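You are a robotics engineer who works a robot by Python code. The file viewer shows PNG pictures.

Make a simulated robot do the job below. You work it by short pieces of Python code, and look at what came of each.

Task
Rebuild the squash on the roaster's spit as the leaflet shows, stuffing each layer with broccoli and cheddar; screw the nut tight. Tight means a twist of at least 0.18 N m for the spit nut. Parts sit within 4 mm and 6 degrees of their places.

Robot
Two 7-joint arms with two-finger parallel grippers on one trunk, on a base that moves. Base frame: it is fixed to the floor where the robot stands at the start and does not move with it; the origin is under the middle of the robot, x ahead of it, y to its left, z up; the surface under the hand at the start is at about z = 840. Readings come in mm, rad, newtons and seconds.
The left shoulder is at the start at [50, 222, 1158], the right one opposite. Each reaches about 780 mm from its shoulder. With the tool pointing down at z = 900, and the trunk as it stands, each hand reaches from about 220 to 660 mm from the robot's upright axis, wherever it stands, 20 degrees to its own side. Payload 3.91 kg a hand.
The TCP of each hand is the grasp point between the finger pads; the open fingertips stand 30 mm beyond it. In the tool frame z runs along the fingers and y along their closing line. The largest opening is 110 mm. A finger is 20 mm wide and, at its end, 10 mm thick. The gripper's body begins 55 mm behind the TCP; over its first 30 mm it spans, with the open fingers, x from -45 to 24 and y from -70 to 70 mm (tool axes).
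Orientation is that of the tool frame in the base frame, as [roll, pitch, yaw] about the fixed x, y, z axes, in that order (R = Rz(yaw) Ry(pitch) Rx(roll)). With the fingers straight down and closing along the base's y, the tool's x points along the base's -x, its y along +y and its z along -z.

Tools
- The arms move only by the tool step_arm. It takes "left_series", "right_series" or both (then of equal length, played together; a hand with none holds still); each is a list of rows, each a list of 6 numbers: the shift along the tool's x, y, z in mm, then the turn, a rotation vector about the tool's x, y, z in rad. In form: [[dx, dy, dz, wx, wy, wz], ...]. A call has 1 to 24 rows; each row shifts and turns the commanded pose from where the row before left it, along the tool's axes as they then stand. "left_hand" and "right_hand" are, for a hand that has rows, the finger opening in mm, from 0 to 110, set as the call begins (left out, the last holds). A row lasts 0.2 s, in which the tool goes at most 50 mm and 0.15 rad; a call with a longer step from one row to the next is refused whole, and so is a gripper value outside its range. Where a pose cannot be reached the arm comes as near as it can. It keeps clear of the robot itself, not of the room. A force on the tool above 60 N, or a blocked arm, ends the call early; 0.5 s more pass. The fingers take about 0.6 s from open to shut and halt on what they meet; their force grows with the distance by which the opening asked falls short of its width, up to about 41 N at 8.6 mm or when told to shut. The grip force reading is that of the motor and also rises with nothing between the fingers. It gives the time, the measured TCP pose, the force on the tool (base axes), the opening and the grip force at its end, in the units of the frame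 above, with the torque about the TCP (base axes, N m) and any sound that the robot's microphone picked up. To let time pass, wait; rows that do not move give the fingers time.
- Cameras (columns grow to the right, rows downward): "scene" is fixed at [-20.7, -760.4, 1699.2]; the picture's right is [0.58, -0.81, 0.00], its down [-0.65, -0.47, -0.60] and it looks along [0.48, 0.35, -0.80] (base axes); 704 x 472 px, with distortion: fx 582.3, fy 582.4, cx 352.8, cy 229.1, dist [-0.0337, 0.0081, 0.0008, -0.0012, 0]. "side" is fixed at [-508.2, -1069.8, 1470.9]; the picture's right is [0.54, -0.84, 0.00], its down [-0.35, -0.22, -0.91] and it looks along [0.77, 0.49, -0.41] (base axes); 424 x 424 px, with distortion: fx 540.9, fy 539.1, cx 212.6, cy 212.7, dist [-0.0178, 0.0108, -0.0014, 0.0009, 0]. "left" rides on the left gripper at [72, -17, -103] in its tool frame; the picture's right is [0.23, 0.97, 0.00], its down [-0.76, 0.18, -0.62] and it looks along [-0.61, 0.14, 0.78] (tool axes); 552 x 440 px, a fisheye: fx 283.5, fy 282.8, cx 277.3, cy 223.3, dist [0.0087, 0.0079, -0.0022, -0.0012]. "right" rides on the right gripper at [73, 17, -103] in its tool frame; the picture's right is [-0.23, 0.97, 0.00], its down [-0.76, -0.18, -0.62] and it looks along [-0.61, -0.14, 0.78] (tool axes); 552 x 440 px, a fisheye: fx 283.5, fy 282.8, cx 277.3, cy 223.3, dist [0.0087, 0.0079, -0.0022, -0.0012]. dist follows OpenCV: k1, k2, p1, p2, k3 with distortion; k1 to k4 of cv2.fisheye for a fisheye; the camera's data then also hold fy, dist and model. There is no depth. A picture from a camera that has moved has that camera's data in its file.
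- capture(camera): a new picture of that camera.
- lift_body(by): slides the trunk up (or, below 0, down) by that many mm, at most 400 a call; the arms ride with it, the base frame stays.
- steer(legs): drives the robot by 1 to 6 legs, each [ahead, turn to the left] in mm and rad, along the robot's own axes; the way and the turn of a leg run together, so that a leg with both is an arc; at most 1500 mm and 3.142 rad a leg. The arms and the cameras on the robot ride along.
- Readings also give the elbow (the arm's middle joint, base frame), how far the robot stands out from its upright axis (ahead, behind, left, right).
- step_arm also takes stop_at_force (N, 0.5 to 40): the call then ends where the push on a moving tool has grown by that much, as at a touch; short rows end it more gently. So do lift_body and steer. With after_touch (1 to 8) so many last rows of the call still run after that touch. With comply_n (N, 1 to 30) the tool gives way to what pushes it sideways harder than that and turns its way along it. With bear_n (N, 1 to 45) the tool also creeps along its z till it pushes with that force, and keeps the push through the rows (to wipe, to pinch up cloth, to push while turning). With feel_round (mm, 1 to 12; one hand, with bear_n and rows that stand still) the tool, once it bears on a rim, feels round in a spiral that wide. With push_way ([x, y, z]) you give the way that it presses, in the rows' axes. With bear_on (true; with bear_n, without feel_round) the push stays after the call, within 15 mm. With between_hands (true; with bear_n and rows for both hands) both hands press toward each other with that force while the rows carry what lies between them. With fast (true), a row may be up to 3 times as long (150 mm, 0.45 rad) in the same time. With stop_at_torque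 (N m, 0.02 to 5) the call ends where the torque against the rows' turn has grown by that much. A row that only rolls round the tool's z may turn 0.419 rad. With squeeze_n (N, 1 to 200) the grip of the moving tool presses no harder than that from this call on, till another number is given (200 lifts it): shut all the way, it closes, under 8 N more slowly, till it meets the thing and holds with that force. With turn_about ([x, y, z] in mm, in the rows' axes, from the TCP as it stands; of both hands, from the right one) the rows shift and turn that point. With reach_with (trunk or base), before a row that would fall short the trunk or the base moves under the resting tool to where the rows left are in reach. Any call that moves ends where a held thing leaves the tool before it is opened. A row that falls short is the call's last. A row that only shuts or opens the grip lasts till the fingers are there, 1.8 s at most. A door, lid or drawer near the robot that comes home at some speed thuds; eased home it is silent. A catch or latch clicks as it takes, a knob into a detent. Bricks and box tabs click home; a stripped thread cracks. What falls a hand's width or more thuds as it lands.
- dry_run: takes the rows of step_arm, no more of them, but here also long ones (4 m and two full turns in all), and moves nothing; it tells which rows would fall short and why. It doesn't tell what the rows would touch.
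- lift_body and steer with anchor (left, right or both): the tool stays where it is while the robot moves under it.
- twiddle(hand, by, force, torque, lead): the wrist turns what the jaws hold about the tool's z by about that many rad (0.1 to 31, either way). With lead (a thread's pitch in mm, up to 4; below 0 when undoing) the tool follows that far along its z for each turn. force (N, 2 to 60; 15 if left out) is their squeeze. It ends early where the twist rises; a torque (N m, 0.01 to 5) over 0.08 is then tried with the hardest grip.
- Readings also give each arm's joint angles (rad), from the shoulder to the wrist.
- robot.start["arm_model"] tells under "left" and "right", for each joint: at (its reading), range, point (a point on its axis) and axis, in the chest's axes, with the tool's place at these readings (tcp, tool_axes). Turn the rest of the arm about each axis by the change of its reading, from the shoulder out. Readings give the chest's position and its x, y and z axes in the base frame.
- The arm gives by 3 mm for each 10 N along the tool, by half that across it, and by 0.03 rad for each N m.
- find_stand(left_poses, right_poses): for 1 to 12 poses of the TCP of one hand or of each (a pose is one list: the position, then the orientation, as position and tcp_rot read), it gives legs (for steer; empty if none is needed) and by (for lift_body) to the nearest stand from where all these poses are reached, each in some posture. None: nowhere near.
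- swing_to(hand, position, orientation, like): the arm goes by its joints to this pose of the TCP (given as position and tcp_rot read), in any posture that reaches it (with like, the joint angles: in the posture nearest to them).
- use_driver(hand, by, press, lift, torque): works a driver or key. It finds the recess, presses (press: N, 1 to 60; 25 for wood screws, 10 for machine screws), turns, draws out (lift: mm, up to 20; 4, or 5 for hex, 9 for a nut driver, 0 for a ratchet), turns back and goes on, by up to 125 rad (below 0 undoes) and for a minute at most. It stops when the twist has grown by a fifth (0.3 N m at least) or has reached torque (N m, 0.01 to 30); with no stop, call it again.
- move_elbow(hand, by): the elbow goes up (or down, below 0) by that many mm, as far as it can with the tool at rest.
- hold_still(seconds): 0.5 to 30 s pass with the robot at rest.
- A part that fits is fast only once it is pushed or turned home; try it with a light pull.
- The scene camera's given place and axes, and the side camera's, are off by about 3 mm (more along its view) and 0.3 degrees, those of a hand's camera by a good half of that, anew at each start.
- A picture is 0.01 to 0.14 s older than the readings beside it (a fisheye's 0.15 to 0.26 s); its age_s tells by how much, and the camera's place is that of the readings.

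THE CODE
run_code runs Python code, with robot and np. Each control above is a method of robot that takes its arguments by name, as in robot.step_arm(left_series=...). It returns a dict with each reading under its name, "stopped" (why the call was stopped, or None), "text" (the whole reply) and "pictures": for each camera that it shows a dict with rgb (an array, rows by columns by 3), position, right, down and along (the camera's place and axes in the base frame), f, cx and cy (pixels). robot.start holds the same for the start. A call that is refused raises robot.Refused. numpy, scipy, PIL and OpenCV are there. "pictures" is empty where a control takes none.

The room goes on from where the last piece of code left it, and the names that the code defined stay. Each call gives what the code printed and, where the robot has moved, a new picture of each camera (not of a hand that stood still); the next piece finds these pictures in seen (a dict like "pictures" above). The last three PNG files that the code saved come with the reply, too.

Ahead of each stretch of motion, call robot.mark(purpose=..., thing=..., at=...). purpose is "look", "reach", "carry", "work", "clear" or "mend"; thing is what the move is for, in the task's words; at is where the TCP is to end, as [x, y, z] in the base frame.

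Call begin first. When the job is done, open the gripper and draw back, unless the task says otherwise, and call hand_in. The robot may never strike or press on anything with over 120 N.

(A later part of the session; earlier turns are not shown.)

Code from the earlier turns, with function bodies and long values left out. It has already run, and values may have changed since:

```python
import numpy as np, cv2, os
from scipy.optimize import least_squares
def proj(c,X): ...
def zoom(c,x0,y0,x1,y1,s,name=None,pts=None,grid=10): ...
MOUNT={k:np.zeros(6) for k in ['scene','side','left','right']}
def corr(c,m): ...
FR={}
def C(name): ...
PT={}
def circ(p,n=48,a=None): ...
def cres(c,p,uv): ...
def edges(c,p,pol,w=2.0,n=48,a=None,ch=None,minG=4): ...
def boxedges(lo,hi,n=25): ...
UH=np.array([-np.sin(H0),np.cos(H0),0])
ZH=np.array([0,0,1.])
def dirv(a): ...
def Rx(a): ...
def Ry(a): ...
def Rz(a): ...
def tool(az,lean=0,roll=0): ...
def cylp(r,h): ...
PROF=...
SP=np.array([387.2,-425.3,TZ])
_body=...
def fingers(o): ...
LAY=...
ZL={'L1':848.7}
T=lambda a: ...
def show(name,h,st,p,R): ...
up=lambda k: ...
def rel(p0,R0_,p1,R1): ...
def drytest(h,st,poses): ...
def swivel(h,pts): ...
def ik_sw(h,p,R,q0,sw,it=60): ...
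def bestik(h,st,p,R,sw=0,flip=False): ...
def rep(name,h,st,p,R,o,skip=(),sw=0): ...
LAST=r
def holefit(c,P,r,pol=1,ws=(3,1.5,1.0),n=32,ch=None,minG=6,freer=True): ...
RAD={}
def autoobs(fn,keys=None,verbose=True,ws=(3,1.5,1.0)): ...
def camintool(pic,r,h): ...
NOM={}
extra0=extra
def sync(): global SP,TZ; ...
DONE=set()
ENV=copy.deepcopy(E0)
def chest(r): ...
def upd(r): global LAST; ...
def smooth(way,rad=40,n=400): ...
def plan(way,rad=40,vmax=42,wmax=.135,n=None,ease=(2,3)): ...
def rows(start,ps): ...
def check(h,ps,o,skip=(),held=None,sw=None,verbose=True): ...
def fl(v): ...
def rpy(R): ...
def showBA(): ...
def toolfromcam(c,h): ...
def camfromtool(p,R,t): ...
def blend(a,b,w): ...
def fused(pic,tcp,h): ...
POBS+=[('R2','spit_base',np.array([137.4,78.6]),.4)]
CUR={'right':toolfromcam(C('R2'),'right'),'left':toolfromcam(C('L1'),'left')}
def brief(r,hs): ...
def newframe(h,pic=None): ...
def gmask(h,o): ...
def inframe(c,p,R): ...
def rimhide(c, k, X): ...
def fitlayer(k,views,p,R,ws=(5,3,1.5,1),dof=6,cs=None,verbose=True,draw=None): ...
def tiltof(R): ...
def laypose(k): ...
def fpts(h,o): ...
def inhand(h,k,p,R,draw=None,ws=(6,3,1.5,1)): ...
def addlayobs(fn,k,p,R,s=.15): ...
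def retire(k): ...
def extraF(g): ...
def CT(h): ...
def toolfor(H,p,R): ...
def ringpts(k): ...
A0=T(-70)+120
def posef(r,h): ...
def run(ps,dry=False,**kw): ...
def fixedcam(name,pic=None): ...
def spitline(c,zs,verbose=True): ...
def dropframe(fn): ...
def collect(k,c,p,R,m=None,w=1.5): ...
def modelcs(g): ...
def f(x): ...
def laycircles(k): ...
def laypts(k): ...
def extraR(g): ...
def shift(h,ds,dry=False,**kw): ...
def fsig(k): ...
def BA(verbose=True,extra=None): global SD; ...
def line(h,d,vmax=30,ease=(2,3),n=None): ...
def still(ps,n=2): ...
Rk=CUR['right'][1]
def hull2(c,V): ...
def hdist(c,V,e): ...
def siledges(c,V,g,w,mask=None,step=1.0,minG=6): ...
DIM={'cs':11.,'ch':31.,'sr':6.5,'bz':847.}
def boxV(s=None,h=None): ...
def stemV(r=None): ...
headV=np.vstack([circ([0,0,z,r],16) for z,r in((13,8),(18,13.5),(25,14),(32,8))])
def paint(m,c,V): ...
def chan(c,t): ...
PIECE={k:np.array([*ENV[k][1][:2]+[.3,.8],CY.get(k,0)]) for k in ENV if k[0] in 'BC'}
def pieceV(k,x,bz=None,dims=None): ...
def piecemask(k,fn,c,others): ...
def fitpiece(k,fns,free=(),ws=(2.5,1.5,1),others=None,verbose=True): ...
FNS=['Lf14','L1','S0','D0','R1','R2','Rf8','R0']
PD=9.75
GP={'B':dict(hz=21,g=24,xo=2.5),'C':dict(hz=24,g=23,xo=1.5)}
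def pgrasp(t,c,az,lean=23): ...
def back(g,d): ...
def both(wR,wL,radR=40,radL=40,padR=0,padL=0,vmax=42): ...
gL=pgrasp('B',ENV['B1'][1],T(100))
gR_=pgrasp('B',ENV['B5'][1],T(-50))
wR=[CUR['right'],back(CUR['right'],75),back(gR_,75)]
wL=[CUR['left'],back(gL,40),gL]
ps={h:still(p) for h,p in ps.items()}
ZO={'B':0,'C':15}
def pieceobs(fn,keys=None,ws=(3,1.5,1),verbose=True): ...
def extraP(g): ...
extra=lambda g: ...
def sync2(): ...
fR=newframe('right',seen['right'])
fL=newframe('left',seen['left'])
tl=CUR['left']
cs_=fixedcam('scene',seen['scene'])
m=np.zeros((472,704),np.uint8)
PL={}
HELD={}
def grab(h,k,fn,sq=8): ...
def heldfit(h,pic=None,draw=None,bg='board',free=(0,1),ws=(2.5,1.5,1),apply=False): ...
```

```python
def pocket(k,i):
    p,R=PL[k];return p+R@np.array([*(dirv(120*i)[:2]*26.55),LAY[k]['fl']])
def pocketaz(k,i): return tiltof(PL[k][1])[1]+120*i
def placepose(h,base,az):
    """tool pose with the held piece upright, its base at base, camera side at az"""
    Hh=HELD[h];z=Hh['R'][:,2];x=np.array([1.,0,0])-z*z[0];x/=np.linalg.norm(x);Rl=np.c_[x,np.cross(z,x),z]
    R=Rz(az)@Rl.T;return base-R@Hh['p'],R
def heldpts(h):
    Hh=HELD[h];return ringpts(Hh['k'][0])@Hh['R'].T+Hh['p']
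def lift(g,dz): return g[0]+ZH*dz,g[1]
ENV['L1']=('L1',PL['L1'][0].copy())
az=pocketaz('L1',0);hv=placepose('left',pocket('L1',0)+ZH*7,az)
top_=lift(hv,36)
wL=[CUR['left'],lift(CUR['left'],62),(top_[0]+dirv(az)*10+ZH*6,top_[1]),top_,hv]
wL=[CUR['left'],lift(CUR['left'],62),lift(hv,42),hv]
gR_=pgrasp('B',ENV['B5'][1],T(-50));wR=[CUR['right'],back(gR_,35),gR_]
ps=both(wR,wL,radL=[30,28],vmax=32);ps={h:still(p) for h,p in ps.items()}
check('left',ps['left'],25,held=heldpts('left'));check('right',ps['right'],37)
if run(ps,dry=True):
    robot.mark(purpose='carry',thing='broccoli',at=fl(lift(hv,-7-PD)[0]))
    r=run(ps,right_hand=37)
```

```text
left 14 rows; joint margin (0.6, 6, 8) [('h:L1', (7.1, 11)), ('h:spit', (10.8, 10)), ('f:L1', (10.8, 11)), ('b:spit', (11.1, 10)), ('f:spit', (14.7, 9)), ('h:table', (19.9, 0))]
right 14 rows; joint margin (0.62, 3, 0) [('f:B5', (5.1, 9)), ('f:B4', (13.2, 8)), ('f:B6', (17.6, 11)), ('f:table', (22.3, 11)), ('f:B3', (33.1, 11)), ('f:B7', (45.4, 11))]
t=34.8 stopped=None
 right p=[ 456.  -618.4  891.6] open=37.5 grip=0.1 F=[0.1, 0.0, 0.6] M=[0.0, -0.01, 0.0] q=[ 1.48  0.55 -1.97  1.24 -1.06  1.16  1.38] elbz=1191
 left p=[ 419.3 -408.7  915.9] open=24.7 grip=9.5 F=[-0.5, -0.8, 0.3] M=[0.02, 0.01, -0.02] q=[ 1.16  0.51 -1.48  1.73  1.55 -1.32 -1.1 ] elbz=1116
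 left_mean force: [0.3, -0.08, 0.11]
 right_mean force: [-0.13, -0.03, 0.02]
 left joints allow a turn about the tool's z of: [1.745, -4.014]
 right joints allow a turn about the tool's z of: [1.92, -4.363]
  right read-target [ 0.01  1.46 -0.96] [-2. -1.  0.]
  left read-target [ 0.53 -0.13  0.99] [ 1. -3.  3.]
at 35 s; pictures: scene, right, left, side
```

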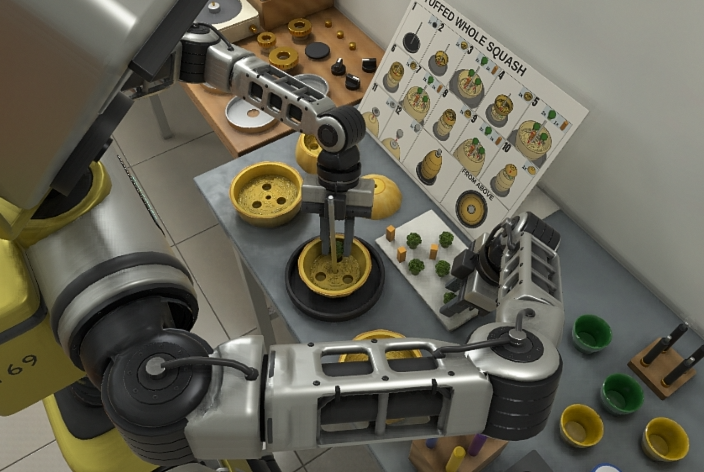

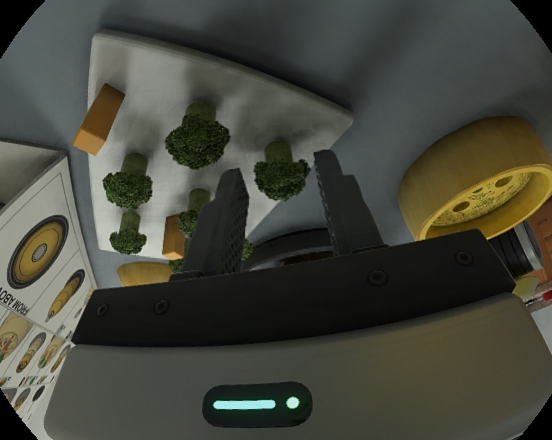

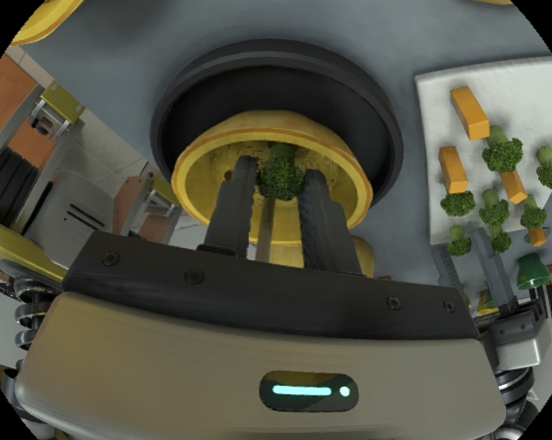

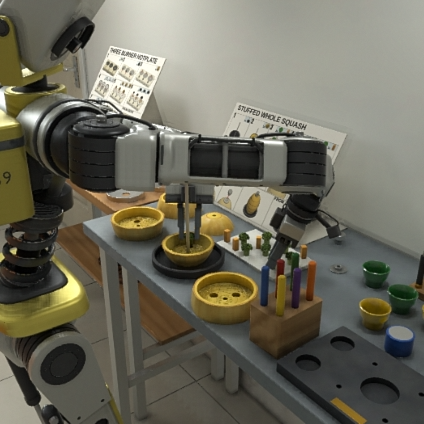

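```python
INL={k:[] for k in LAY}   # pieces placed in each layer: (type, pocket)
def scenemask(c,k,h=None):
    m=gmask(h,LAST[h+'_opening']+1.5) if h else np.zeros(c['rgb'].shape[:2],np.uint8)
    for z in np.arange(PL[k][0][2]+LAY[k]['fl'],PT['tip'][2],12): paint(m,c,np.vstack([circ([SP[0],SP[1],zz,5.5],10) for zz in(z,z+12)]))
    for t,i in INL[k]: paint(m,c,np.vstack([headV,stemV()] if t=='B' else [boxV(15)])+pocket(k,i)-ZH*PD)
    if h and h in HELD and HELD[h]['k'][0] in 'BC':
        Hh=HELD[h];paint(m,CT(h),(np.vstack([headV,stemV(8)]) if Hh['k'][0]=='B' else boxV(13,32))@Hh['R'].T+Hh['p'])
    return m
def loclayer(fn,k,draw=None,ws=(3.5,2,1.2,1)):
    F=FR[fn];h=F['cam'];cs=laycircles(k);p,R=PL[k];dp=F['dp'].copy();sg=fsig(fn)*1.2
    cam=lambda d:corr(F['raw'],MOUNT[h]+d);m=scenemask(cam(dp),k,h)
    po=[o for o in POBS if o[0]==fn]
    for w in ws:
        cl=inframe(cam(dp),p,R);E=[]
        for ci,(cc,n) in enumerate(cs):
            a=np.linspace(0,2*np.pi,n*(2 if ci==0 else 1),endpoint=False);X=circ(cc,a=a);uv=proj(cl,X).round().astype(int)
            ok=(uv[:,0]>2)&(uv[:,1]>2)&(uv[:,0]<549)&(uv[:,1]<437);ok[ok]&=m[uv[ok,1],uv[ok,0]]==0
            if ci>0: ok&=~rimhide(cl,k,X)
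            e=edges(cl,cc,1,w,a=a[ok],minG=4) if ok.sum()>3 else []
            if len(e)>3:E.append((cc,e))
        def f(y):
            c=cam(y*sg);cl=inframe(c,p,R)
            return np.r_[np.concatenate([cres(cl,cc,e) for cc,e in E])/.5,y,np.ravel([(proj(c,PT[o[1]])[0]-o[2])/(o[3]*2.5) for o in po])]
        s=least_squares(f,dp/sg,loss='soft_l1',f_scale=1.);dp=s.x*sg
    n=sum(len(e) for _,e in E);res=np.abs(s.fun[:n])*.5
    print('loc',k,[len(e) for _,e in E],'med',np.median(res).round(2),'inl',(res<.4).mean().round(2),'dp',dp[:3],(dp[3:]*1e3).round(1),'marks',len(po))
    c=cam(dp)
    if draw:
        cl=inframe(c,p,R);pts=np.vstack([proj(cl,circ(cc,n)) for cc,n in cs]);lo=np.maximum(pts.min(0)-12,0).astype(int);hi=np.minimum(pts.max(0)+12,[552,440]).astype(int)
        if h in HELD and HELD[h]['k'][0] in 'BC':
            Hh=HELD[h];pts=np.vstack([pts,proj(CT(h),(circ([0,0,0,7.05],24) if Hh['k'][0]=='B' else boxV())@Hh['R'].T+Hh['p'])])
        zoom(c,lo[0],lo[1],hi[0],hi[1],min(8,1200/max(hi-lo)),draw,pts=pts,grid=20)
    return toolfromcam(c,h)
def aim(h,k,i,draw='a.png',pic=None):
    fn=newframe(h,pic);x=heldfit(h,FR[fn]['pic'],bg='squash')
    pieceobs(fn,verbose=False);tl=loclayer(fn,k,draw);Hh=HELD[h]
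    b=tl[0]+tl[1]@Hh['p'];off=b-pocket(k,i);print('piece base - pocket mouth',off,'tilt',tiltof(tl[1]@Hh['R']),'cmd err',tl[0]-CUR[h][0])
    CUR[h]=(tl[0],CUR[h][1]);return off,x
off,x=aim('left','L1',0,pic=seen['left'])
```

```text
held B1 shift y, axis [ 0.57 -0.01] n 29 med 0.2
loc L1 [123, 6] med 0.1 inl 0.97 dp [-0.28 -1.82 -0.38] [-1.4 -0.   0.3] marks 6
piece base - pocket mouth [1.12 0.88 6.79] tilt (array([-0.05,  0.02]), -49.9) cmd err [ 0.86  0.97 -0.6 ]
at 35 s; pictures: a.png
```

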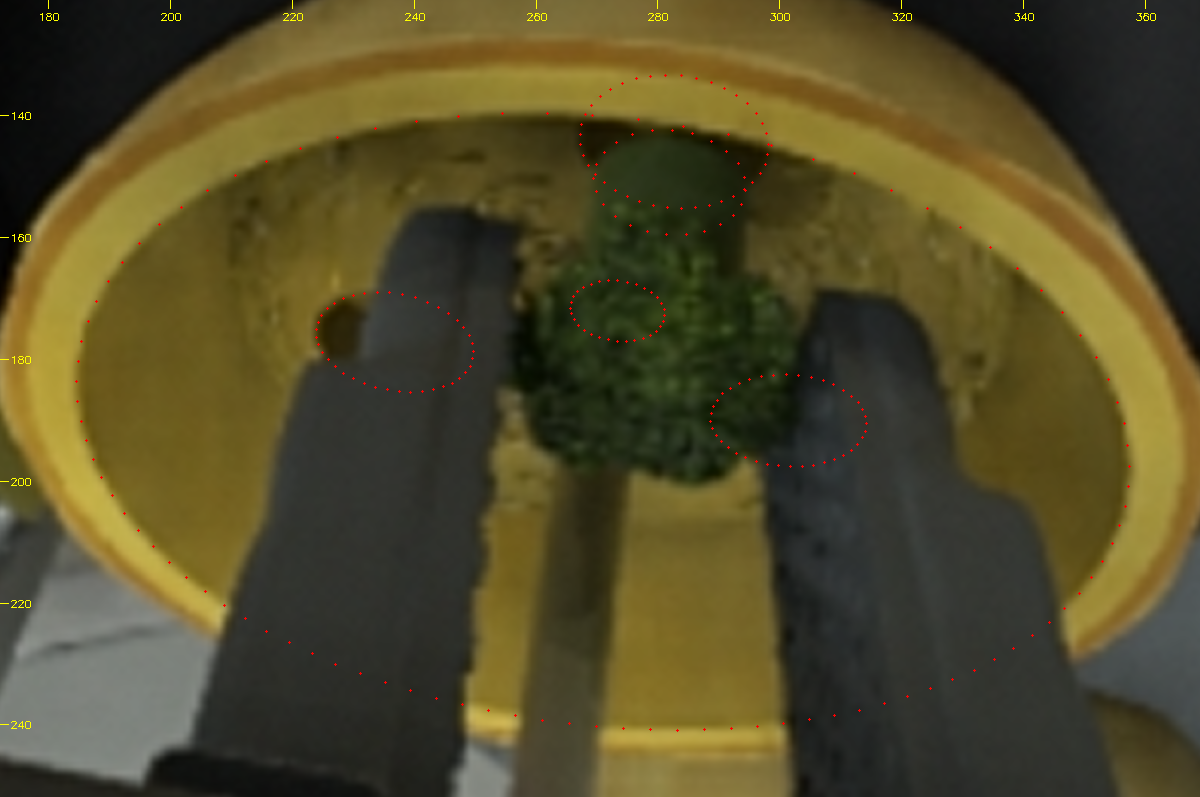

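```python
def insert(h,off,gap=.8,f=2.5):
    d=off[2]+PD-gap;o=np.array([off[0],off[1],0])
    zs=[2.5,5.5]+list(np.linspace(5.5,d,4)[1:])
    z0=CUR[h][0][2]
    r=shift(h,[-o+[0,0,-z] for z in zs],stop_at_force=f)
    print('went down',round(z0-posef(r,h)[0][2],1),'of',round(d,1));return r
r=insert('left',off)
```

```text
t=36.1 stopped=None
 left p=[ 419.  -408.7  898.5] open=24.7 grip=9.3 F=[-0.7, 0.4, 0.1] M=[-0.02, -0.01, -0.03] q=[ 1.13  0.5  -1.5   1.7   1.52 -1.3  -1.12] elbz=1107
 left joints allow a turn about the tool's z of: [1.745, -4.189]
  left read-target [ 0.28 -0.17 -0.47] [-1.  1.  6.]
went down 16.2 of 15.7
at 36 s; pictures: scene, left, side
```

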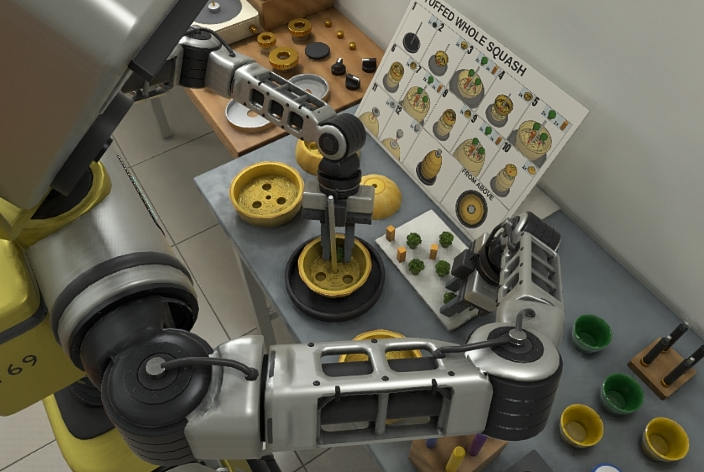

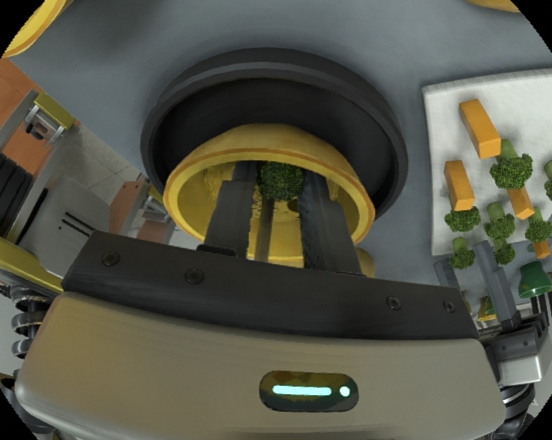

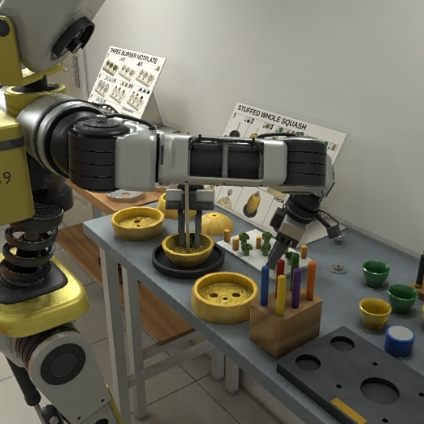

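```python
from scipy.spatial import cKDTree
def handgap(ps,oR=37,oL=37):
    best=(1e9,0)
    for i,(a,b) in enumerate(zip(ps['right'],ps['left'])):
        A=np.vstack([fingers(oR),_body['right']])[::3]@a[1].T+a[0];B=np.vstack([fingers(oL),_body['left']])[::3]@b[1].T+b[0]
        d=cKDTree(A).query(B)[0].min()
        if d<best[0]:best=(round(d),i)
    print('hand gap',best);return best[0]
def locboard(h,k,pic=None):
    fn=newframe(h,pic);autoobs(fn,[x for x in RAD if x[:2] in('L3','L2')],verbose=False);pieceobs(fn,verbose=False);BA(extra=extra,verbose=False);sync2()
    pieceobs(fn,ws=(1.5,1));BA(extra=extra,verbose=False);sync2()
    tl=toolfromcam(C(fn),h);print(fn,'dp',FR[fn]['dp'][:3],'cmd err',tl[0]-CUR[h][0]);CUR[h]=(tl[0],blend(CUR[h],tl,.5)[1])
    print(k,'in tool',tl[1].T@(ENV[k][1]+ZH*GP[k[0]]['hz']-tl[0]));return fn
def sethold(h,k,fn):
    tl=toolfromcam(C(fn),h);b=ENV[k][1];p=tl[1].T@(b-tl[0]);R=tl[1].T@Rz(PIECE[k][2]);G=GP[k[0]]
    gpt=p+R[:,2]*G['hz'];p=p-[0,gpt[1],0]
    if k[0]=='C':
        z=R[:,2].copy();z[1]=0;z/=np.linalg.norm(z);R=np.c_[np.cross([0,-1,0],z),[0,-1,0],z];p=gpt*[1,0,1]-z*G['hz']
    DONE.add(k);HELD[h]=dict(k=k,p=p,R=R);ENV.pop(k)
def placed(h,k,i):
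    t=HELD.pop(h)['k'];INL[k].append((t[0],i));ENV['in'+t]=(t[0],pocket(k,i)-ZH*PD)
fR=locboard('right','B5')
```

```text
Rf19 [('B3', [0.1, 0.4]), ('B5', [-0.0, 0.1]), ('B6', [0.2, -0.1]), ('C3', [-0.1, 0.1]), ('C4', [-0.0, 0.0])]
Rf19 dp [-0.72 -0.46 -0.89] cmd err [ 0.62 -0.53 -0.25]
B5 in tool [ 1.5   0.8  23.09]
at 36 s; pictures: none, as the robot has not moved
```

```python
def fingersonly(n=1,**kw):
    a={h+'_series':[[0]*6]*n for h in NOM if h+'_hand' in kw}
    r=upd(robot.step_arm(**a,**kw));print('t=%.1f'%r['t'],r['stopped'],{h:(r[h+'_opening'],r[h+'_gripper_force'],r[h+'_wrist_force']) for h in NOM if h+'_hand' in kw});return r
robot.mark(purpose='clear',thing='broccoli',at=fl(CUR['left'][0]))
fingersonly(2,left_hand=31,right_hand=0,squeeze_n=8)
placed('left','L1',0);sethold('right','B5',fR);heldfit('right',apply=False)
azC1=PIECE['C1'][2]+90;gC=pgrasp('C',ENV['C1'][1],azC1);waitL=(back(gC,85)[0]+UH*45,gC[1])
az=pocketaz('L1',2);hv=placepose('right',pocket('L1',2)+ZH*7,az)
wR=[CUR['right'],lift(CUR['right'],58),lift(hv,42),hv]
wL=[CUR['left'],back(CUR['left'],70),waitL]
ps=both(wR,wL,radR=[30,28],radL=35,vmax=32)
nL=len(plan(wL,35,32));ps['left']=plan(wL,35,32)+[waitL]*(len(ps['right'])-nL)
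ps={h:still(p) for h,p in ps.items()}
check('right',ps['right'],25,held=heldpts('right'));check('left',ps['left'],31);handgap(ps);print(run(ps,dry=True))
```

```text
t=37.5 None {'right': (26.6, 7.4, [-0.6, 0.1, -0.4]), 'left': (31.0, 0.1, [0.3, 0.3, 0.4])}
held B5 shift y, axis [-0.95  0.11] n 49 med 0.23
right 13 rows; joint margin (0.5, 3, 10) [('h:L1', (7.1, 10)), ('h:spit', (9.1, 9)), ('b:spit', (9.9, 9)), ('f:L1', (10.0, 10)), ('f:spit', (12.9, 9)), ('f:B4', (16.7, 0))]
left 13 rows; joint margin (0.62, 6, 3) [('f:inB1', (2.7, 0)), ('f:L1', (3.4, 0)), ('b:spit', (15.0, 0)), ('f:spit', (19.7, 0)), ('f:roaster', (29.7, 0)), ('f:table', (36.9, 0))]
hand gap (84, 7)
True
at 38 s; pictures: scene, right, left, side
```

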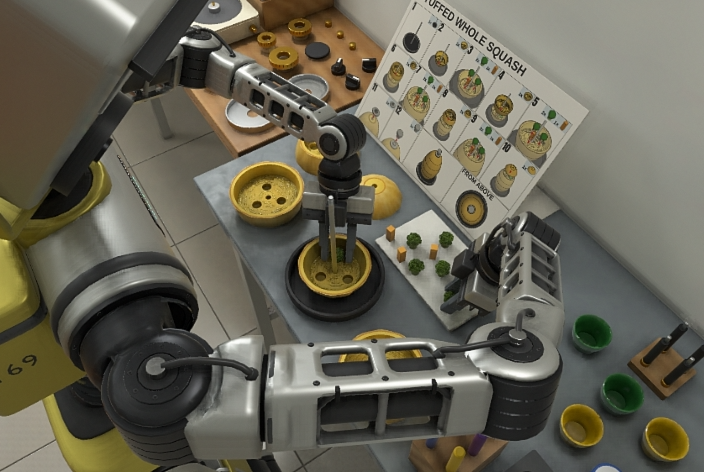

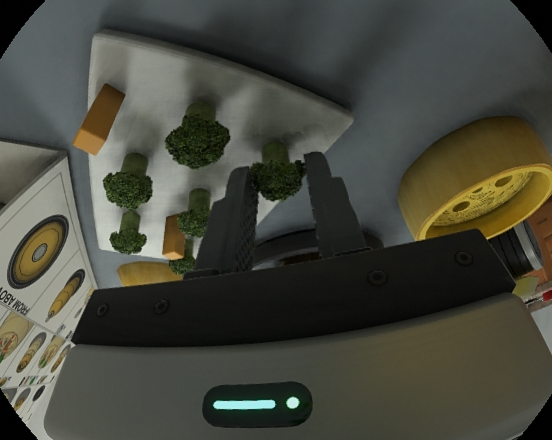

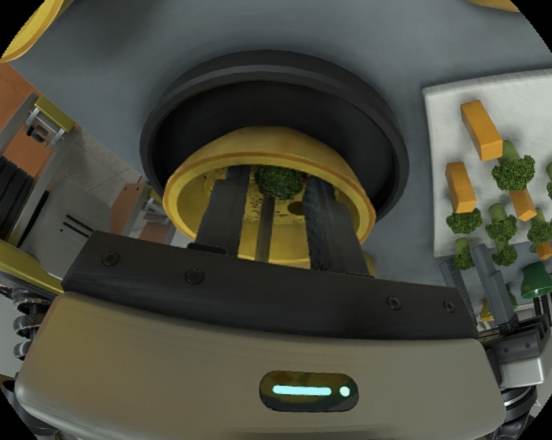

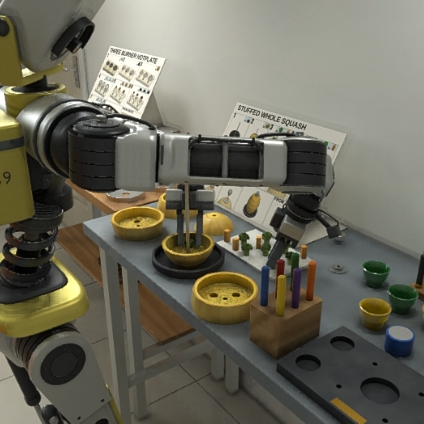

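```python
heldfit('right',apply=True)
hv=placepose('right',pocket('L1',2)+ZH*7,az);wR=[CUR['right'],lift(CUR['right'],58),lift(hv,42),hv]
ps['right']=still(plan(wR,[30,28],32,n=len(ps['left'])-2))
robot.mark(purpose='carry',thing='broccoli',at=fl(lift(hv,-7-PD)[0]))
r=run(ps)
def refit(k,cams=('scene',),draw=None,dof=(0,1,5)):
    vs=[]
    for nm in cams:
        c=fixedcam(nm);m=scenemask(c,k)
        for h in NOM:
            p,R=CUR[h];o=LAST[h+'_opening']
            for lo,hi in (([-11,-o/2-15,-55],[11,o/2+15,45]),([-45,-62,-110],[25,62,-55]),([-45,-45,-240],[45,45,-100])): paint(m,c,boxedges(lo,hi,2)@R.T+p)
        vs.append((c,m))
    q=fitlayer(k,vs,*PL[k],ws=(2,1.2,1),dof=list(dof),draw=draw);print('layer moved',q[0]-PL[k][0],'yaw',tiltof(q[1])[1]);return q
PL['L1']=refit('L1',draw='b.png')
off,x=aim('right','L1',2)
```

```text
held B5 shift y, axis [-0.94  0.13] n 48 med 0.25
t=40.4 stopped=None
 right p=[ 388.7 -459.1  914. ] open=26.6 grip=7.3 F=[-0.3, 0.1, -0.2] M=[0.02, 0.02, 0.0] q=[ 1.66  0.46 -2.13  1.88 -1.36  0.72  2.44] elbz=1234
 left p=[ 535.1 -376.7  973.4] open=31.0 grip=0.0 F=[0.5, 0.7, 0.1] M=[0.03, -0.03, 0.01] q=[ 1.23  0.7  -1.35  1.7   1.52 -1.24 -0.54] elbz=1145
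 left_mean force: [-0.51, -0.32, 0.07]
 right_mean force: [-0.36, -0.08, 0.14]
 left joints allow a turn about the tool's z of: [2.443, -3.491]
 right joints allow a turn about the tool's z of: [1.047, -5.411]
  right read-target [-0.18  0.54  0.36] [2. 4. 5.]
  left read-target [-1.   -0.21  0.41] [-3.  3. -3.]
fit L1 n [49, 40] med 0.1 inl 1.0
layer moved [0.05 0.25 0.  ] yaw 29.1
few edges
loc L1 [118, 6] med 0.1 inl 0.94 dp [-0.37 -1.59  0.47] [ 0.8 -0.3 -0.1] marks 2
piece base - pocket mouth [-0.56  0.02  6.14] tilt (array([ 0.21, -0.02]), -19.7) cmd err [-0.29  0.04 -1.01]
at 40 s; pictures: scene, right, left, side, b.png, a.png
```

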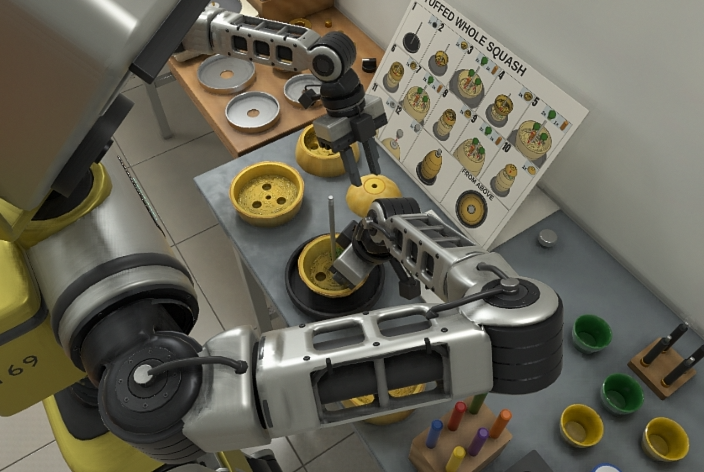

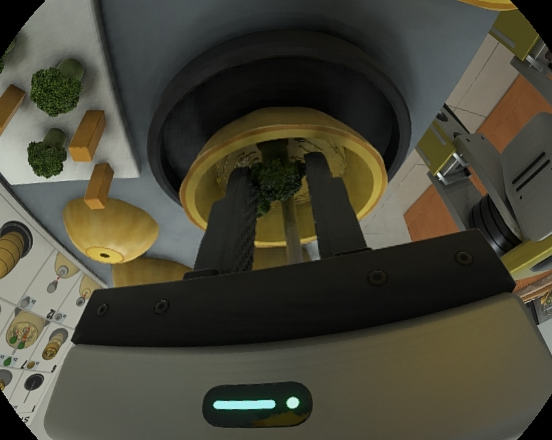

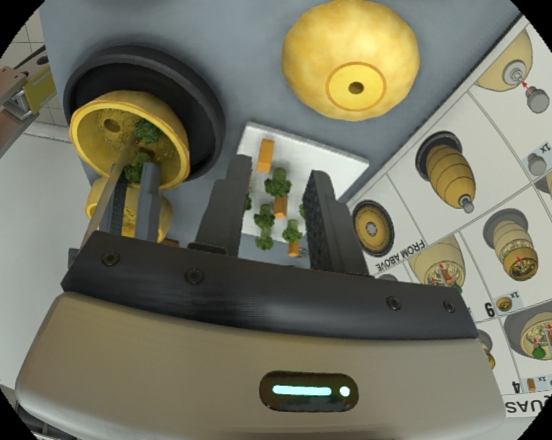

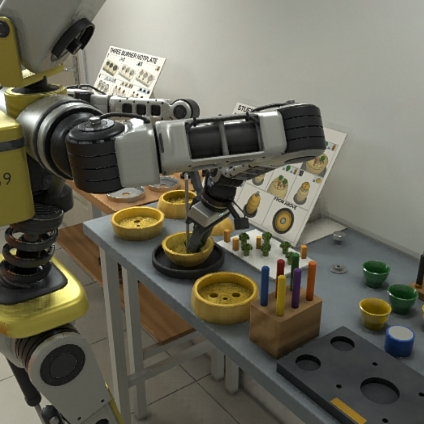

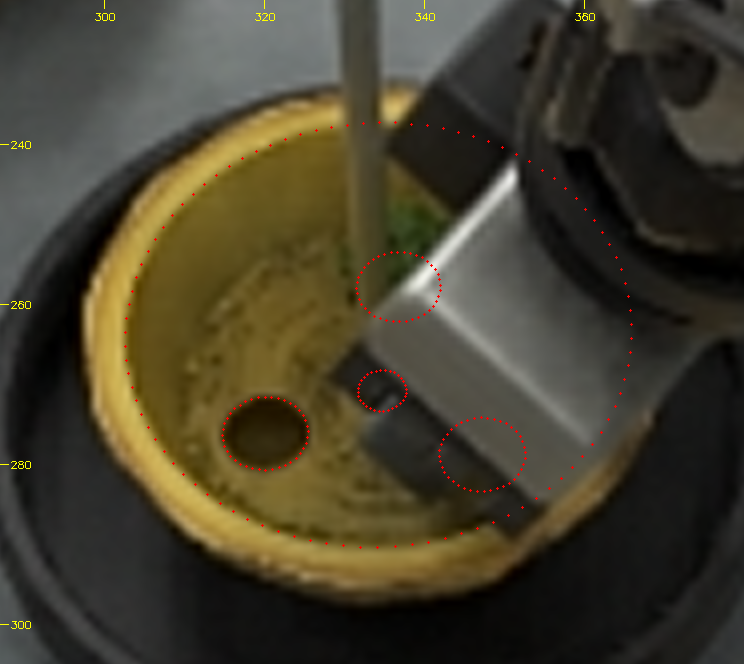

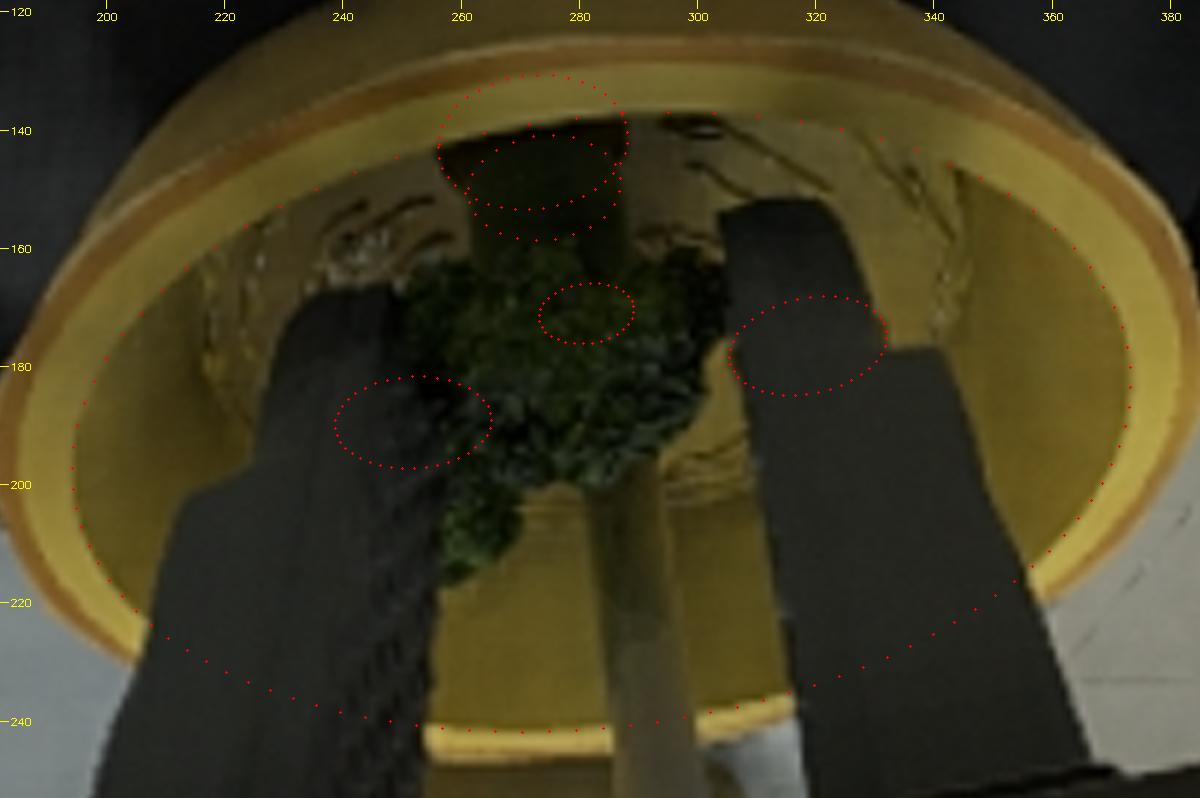

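```python
fL=newframe('left');autoobs(fL,['cap'],verbose=True);pieceobs(fL);BA(extra=extra,verbose=False);sync2();CUR['left']=toolfromcam(C(fL),'left')
def handmask(m,c,hs):
    for h in hs:
        p,R=CUR[h];o=LAST[h+'_opening']
        for lo,hi in (([-11,-o/2-15,-55],[11,o/2+15,45]),([-45,-62,-110],[25,62,-55]),([-45,-45,-240],[45,45,-100])): paint(m,c,boxedges(lo,hi,2)@R.T+p)
    return m
cs_=fixedcam('scene');cl_=C(fL)
vs=[(cl_,handmask(scenemask(cl_,'L1','left'),cl_,['right'])),(cs_,handmask(scenemask(cs_,'L1'),cs_,NOM))]
q=fitlayer('L1',vs,*PL['L1'],ws=(3,2,1.2,1),dof=[0,1,2,5],draw='b.png');print(q[0]-PT['spit_base'],tiltof(q[1]))
PL['L1']=q;ENV['L1']=('L1',q[0].copy())
fn=[k for k in FR if FR[k]['cam']=='right'][-1];tl=loclayer(fn,'L1');Hh=HELD['right'];off=tl[0]+tl[1]@Hh['p']-pocket('L1',2);print(off)
CUR['right']=(tl[0],CUR['right'][1])
```

```text
Lf21 [('cap', [-0.2, 0.5])]
Lf21 [('B3', [-0.7, -0.4]), ('B8', [-0.6, -0.4]), ('C1', [-0.4, -0.1]), ('C3', [-0.6, -0.5]), ('C4', [-0.6, -0.3])]
fit L1 n [68, 39, 49, 40] med 0.1 inl 0.99
[ 1.49  0.3  -0.09] (array([0., 0.]), 29.2)
loc L1 [118, 7] med 0.1 inl 0.92 dp [-0.16 -0.96  0.12] [ 0.6 -0.1  0.2] marks 2
[-0.58  0.28  5.91]
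at 40 s; pictures: b.png
```

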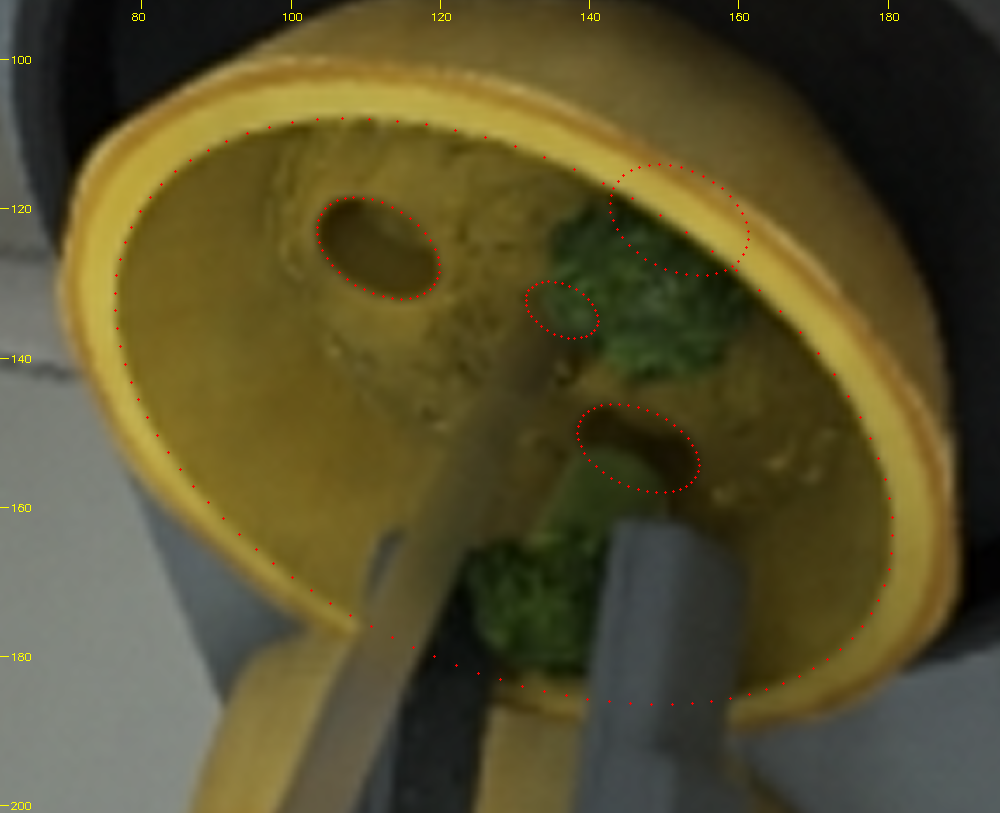

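```python
r=insert('right',off)
def headshift(h,ref):
    a=robot.capture(camera=h)['pictures'][h]['rgb'].astype(np.float32);b=ref.astype(np.float32)
    x0,x1,y0,y1=(262,292,168,192)
    res=cv2.matchTemplate(a[y0-8:y1+8,x0-8:x1+8,1].copy(),b[y0:y1,x0:x1,1].copy(),cv2.TM_CCOEFF_NORMED);j=np.unravel_index(res.argmax(),res.shape)
    print('piece moved in the fingers (px)',j[1]-8,j[0]-8,round(float(res.max()),2))
headshift('right',FR[fn]['pic']['rgb'])
```

```text
t=41.8 stopped=None
 right p=[ 389.5 -459.5  899.8] open=26.6 grip=7.5 F=[-0.6, 0.5, 0.0] M=[0.0, 0.02, -0.01] q=[ 1.63  0.45 -2.15  1.85 -1.38  0.7   2.43] elbz=1226
 right joints allow a turn about the tool's z of: [0.873, -5.411]
  right read-target [0.57 0.12 1.14] [1. 2. 3.]
went down 13.7 of 14.9
piece moved in the fingers (px) 0 0 0.59
at 42 s; pictures: scene, right, side
```

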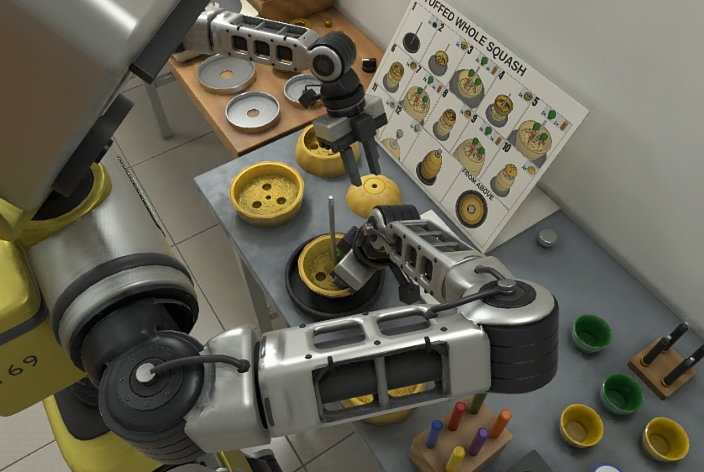

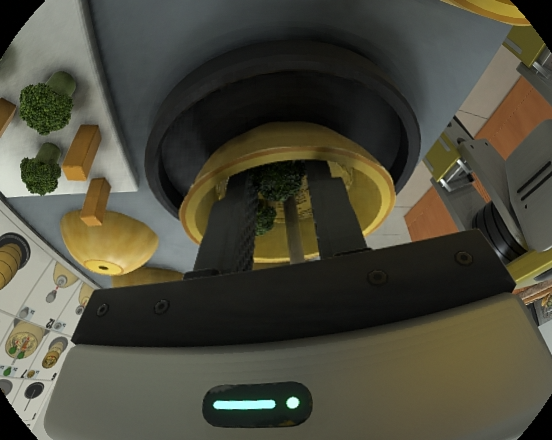

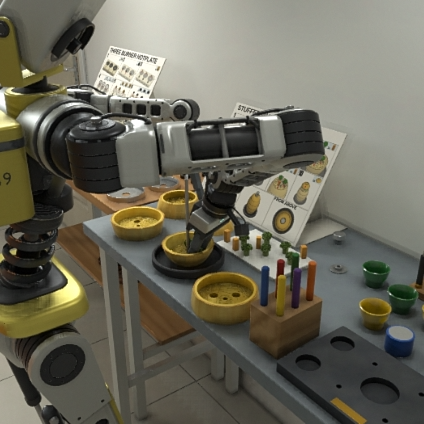

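```python
placed('right','L1',2)
gC=pgrasp('C',ENV['C1'][1],PIECE['C1'][2]+90);gB=pgrasp('B',ENV['B4'][1],T(-45))
wR=[CUR['right'],back(CUR['right'],75),back(gB,80)]
wL=[CUR['left'],back(gC,45),gC]
ps=both(wR,wL,radR=40,padR=2,padL=4,vmax=32);ps={h:still(p) for h,p in ps.items()}
check('right',ps['right'],32);check('left',ps['left'],22);g_=handgap(ps)
if g_>30 and run(ps,dry=True):
    robot.mark(purpose='reach',thing='cheddar',at=fl(gC[0]))
    r=run(ps,right_hand=32,left_hand=22)
    fL=locboard('left','C1')
    print(tiltof(CUR['left'][1].T@Rz(PIECE['C1'][2])), (CUR['left'][1].T@Rz(PIECE['C1'][2]))[1])
```

```text
right 16 rows; joint margin (0.42, 3, 1) [('f:L1', (0.5, 0)), ('f:inB5', (2.1, 0)), ('b:spit', (9.9, 0)), ('f:inB1', (13.0, 0)), ('f:spit', (15.9, 0)), ('f:roaster', (20.8, 0))]
left 16 rows; joint margin (0.76, 6, 0) [('f:C1', (3.4, 11)), ('f:B8', (11.4, 13)), ('f:roaster', (18.1, 13)), ('f:table', (24.0, 13)), ('f:C2', (24.6, 13)), ('f:L1', (37.9, 13))]
hand gap (89, 1)
t=46.2 stopped=None
 right p=[ 507.8 -671.   969.3] open=31.9 grip=0.2 F=[-0.2, -0.5, -0.6] M=[-0.03, -0.02, -0.02] q=[ 1.56  0.41 -1.9   0.82 -0.99  1.49  1.11] elbz=1212
 left p=[ 512.1 -449.5  895.8] open=23.0 grip=0.1 F=[0.2, -0.4, 0.1] M=[0.01, 0.01, -0.01] q=[ 1.13  0.46 -1.45  1.5   1.37 -1.1  -0.48] elbz=1108
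 left_mean force: [0.07, 0.13, 0.01]
 right_mean force: [-0.1, 0.17, -0.02]
 left joints allow a turn about the tool's z of: [2.443, -4.014]
 right joints allow a turn about the tool's z of: [1.92, -4.189]
  right read-target [-0.86  1.88  2.32] [-8.  1.  0.]
  left read-target [0.63 0.99 0.87] [-2. -3. -3.]
Lf22 [('B6', [0.0, -0.0]), ('C1', [0.8, -0.1])]
Lf22 dp [-0.34 -0.4   0.13] cmd err [-0.17  1.07 -0.1 ]
C1 in tool [ 0.28  0.35 23.71]
(array([-22.43,   0.11]), 89.8) [ 1. -0.  0.]
at 46 s; pictures: scene, right, left, side
```

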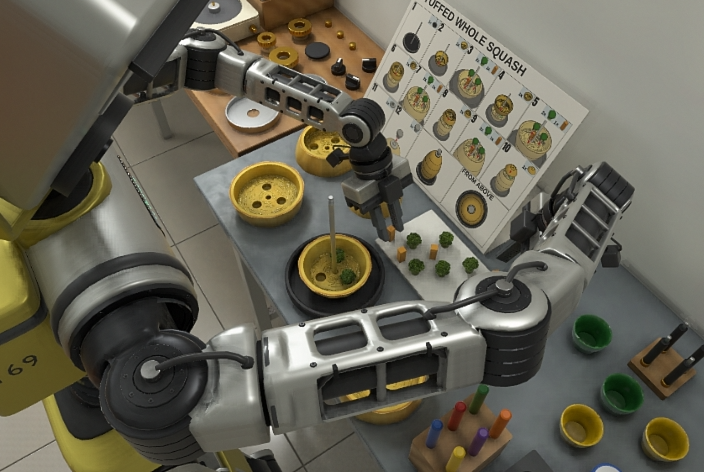

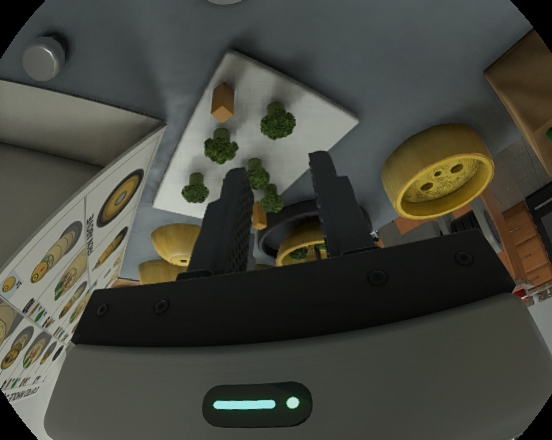

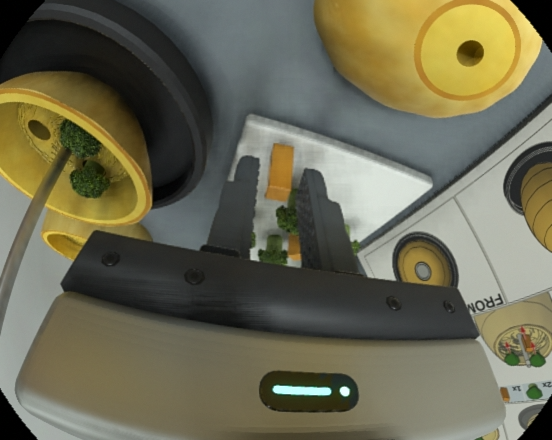

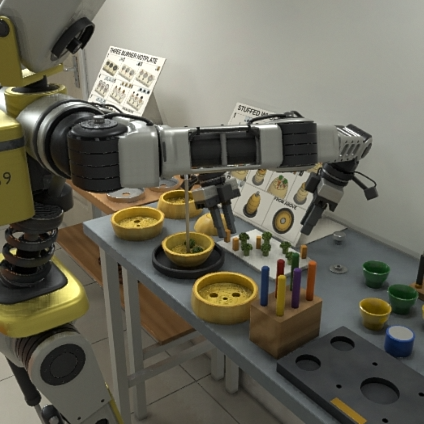

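```python
def locboard(h,k,pic=None):
    fn=newframe(h,pic);autoobs(fn,None,verbose=False);pieceobs(fn,verbose=False);BA(extra=extra,verbose=False);sync2()
    autoobs(fn,None,ws=(1.5,1));pieceobs(fn,ws=(1.5,1));BA(extra=extra,verbose=False);sync2()
    tl=toolfromcam(C(fn),h);print(fn,'dp',FR[fn]['dp'][:3],'cmd err',tl[0]-CUR[h][0]);CUR[h]=(tl[0],blend(CUR[h],tl,.5)[1])
    if k in PIECE: print(k,'in tool',tl[1].T@(ENV[k][1]+ZH*GP[k[0]]['hz']-tl[0]))
    return fn
fingersonly(2,left_hand=0,squeeze_n=8)
sethold('left','C1',fL);heldfit('left',draw='a.png',apply=True)
def cheddarfit(h,pic=None,bg='C'):
    Hh=HELD[h];pic=robot.capture(camera=h)['pictures'][h] if pic is None else pic;c=dict(CT(h),rgb=pic['rgb']);g=chan(c,bg);m=gmask(h,LAST[h+'_opening']+1.5)
    VV=lambda x:(boxV()-[0,0,15])@(Ry(x[3])@Hh['R']).T+Hh['p']+Hh['R'][:,2]*15+x[:3];x=np.zeros(4)
    for w in(1.5,1):
        e=siledges(c,VV(x),g,w,m,step=.7);s=least_squares(lambda y:np.r_[hdist(c,VV(y),e),y*.05],x,loss='cauchy',f_scale=.3);x=s.x
    print('free fit',x,len(e),np.median(np.abs(s.fun[:-4])).round(2),'world',CUR[h][1]@x[:3])
cheddarfit('left')
PL['L1']=refit('L1');ENV['L1']=('L1',PL['L1'][0].copy())
def cheddarway(k,h='left'):
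    az=pocketaz(k,1);hv=placepose(h,pocket(k,1)+ZH*7,az);zt=hv[0][2]+40;c0=CUR[h]
    zb=pocket(k,1)[2]+47
    w1=(np.array([*c0[0][:2],c0[0][2]+60]),c0[1])
    w2=placepose(h,np.array([*(SP+dirv(35)*105)[:2],zb+4]),88);w3=placepose(h,np.array([*(SP+dirv(120)*62)[:2],zb+2]),130)
    return [c0,w1,w2,w3,lift(hv,40),hv],hv
wL,hv=cheddarway('L1');ps={'left':still(plan(wL,[30,50,40,22],vmax=36))}
check('left',ps['left'],12,held=heldpts('left'));print(run(ps,dry=True))
```

```text
t=47.6 None {'left': (10.8, 16.2, [-0.1, -0.6, -0.9])}
held C1 shift y, axis [ 0.49 -0.24] n 54 med 0.15
free fit [ 1.59 -0.48 -3.1  -2.08] 76 0.07 world [0.24 2.71 2.23]
fit L1 n [92, 5, 40] med 0.1 inl 0.99
layer moved [-0.55 -0.81  0.  ] yaw 29.2
left 18 rows; joint margin (0.09, 4, 10) [('h:L1', (7.1, 15)), ('b:spit', (10.8, 14)), ('f:spit', (10.8, 14)), ('f:L1', (13.1, 15)), ('h:spit', (14.0, 14)), ('f:B8', (16.8, 0))]
True
at 48 s; pictures: scene, left, side, a.png
```

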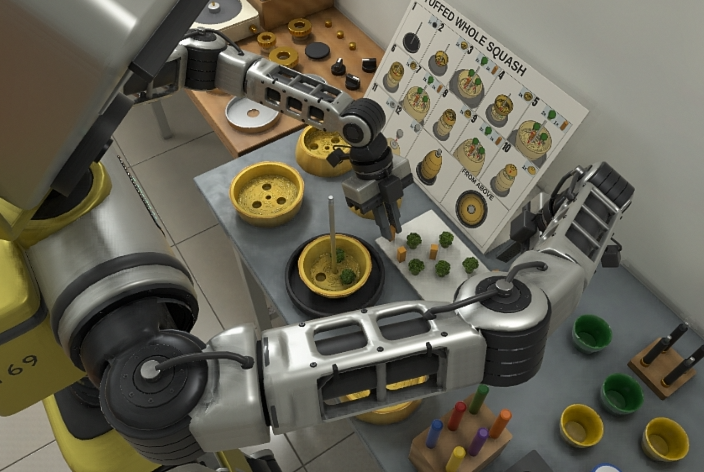

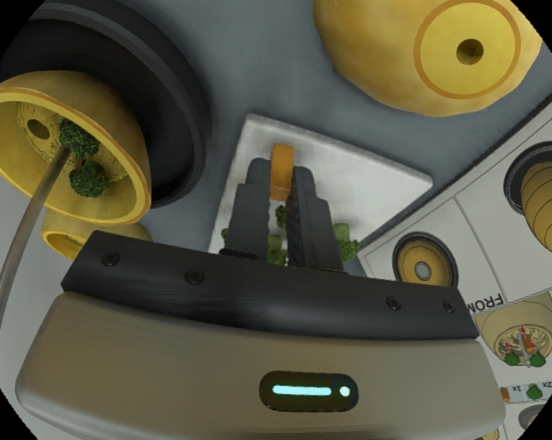

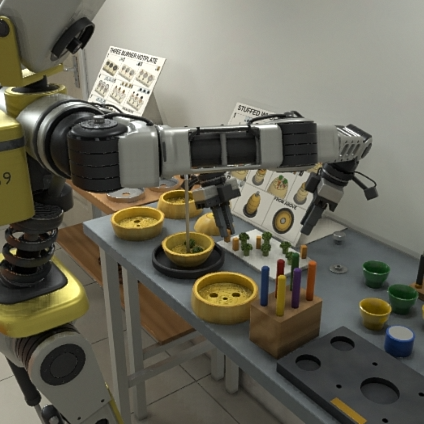

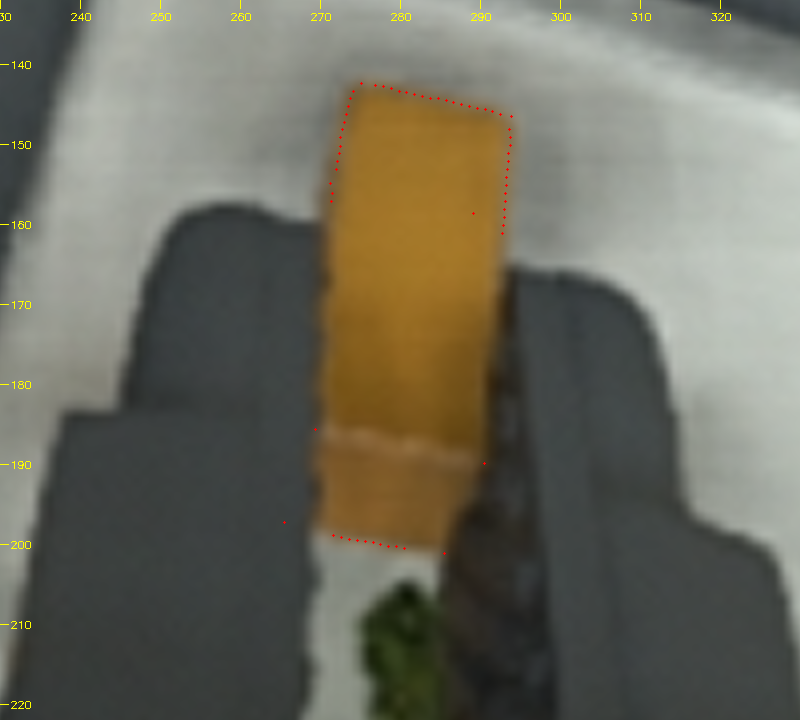

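```python
DIM['cs']=11.0
def cheddarway(k,h='left'):
    az=pocketaz(k,1);hv=placepose(h,pocket(k,1)+ZH*7,az);c0=CUR[h]
    zb=pocket(k,1)[2]+45
    w1=(np.array([*c0[0][:2],max(c0[0][2]+55,zb+43-25)]),c0[1])
    w2=placepose(h,np.array([*(SP+dirv(35)*88)[:2],zb+4]),80);w3=placepose(h,np.array([*(SP+dirv(110)*44)[:2],zb+1]),120)
    return [c0,w1,w2,w3,lift(hv,36),hv],hv
wL,hv=cheddarway('L1');ps={'left':still(plan(wL,[30,50,30,18],vmax=36))}
check('left',ps['left'],12,held=heldpts('left'))
if run(ps,dry=True):
    robot.mark(purpose='carry',thing='cheddar',at=fl(lift(hv,-7-PD)[0]))
    r=run(ps);PL['L1']=refit('L1',draw='b.png');off,x=aim('left','L1',1)
```

```text
left 18 rows; joint margin (0.15, 4, 9) [('h:L1', (7.1, 15)), ('b:spit', (10.8, 13)), ('f:spit', (10.8, 14)), ('f:L1', (13.1, 15)), ('h:spit', (14.0, 14)), ('f:B8', (17.1, 0))]
t=51.3 stopped=None
 left p=[ 358.6 -410.6  918.2] open=10.8 grip=15.7 F=[-0.4, -0.3, -0.3] M=[-0.02, 0.0, 0.01] q=[ 0.92  0.33 -1.53  2.18  0.55 -1.76  1.52] elbz=1047
 left_mean force: [-0.01, -0.27, -0.55]
 right_mean force: [-0.61, 0.32, 0.04]
 left joints allow a turn about the tool's z of: [5.411, -2.269]
  left read-target [ 0.77 -1.89  0.23] [-2. -1.  0.]
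fit L1 n [60, 5, 4] med 0.09 inl 0.97
layer moved [-0.07  0.02  0.  ] yaw 28.9
held C1 shift y, axis [0.63 0.3 ] n 12 med 0.1
loc L1 [134, 6] med 0.1 inl 0.96 dp [-1.46  0.52 -0.4 ] [-1.3 -0.1  0.4] marks 2
piece base - pocket mouth [-0.7  -3.17  7.2 ] tilt (array([-0.07,  0.12]), 149.3) cmd err [-1.05 -2.16  0.09]
at 51 s; pictures: scene, left, side, b.png, a.png
```

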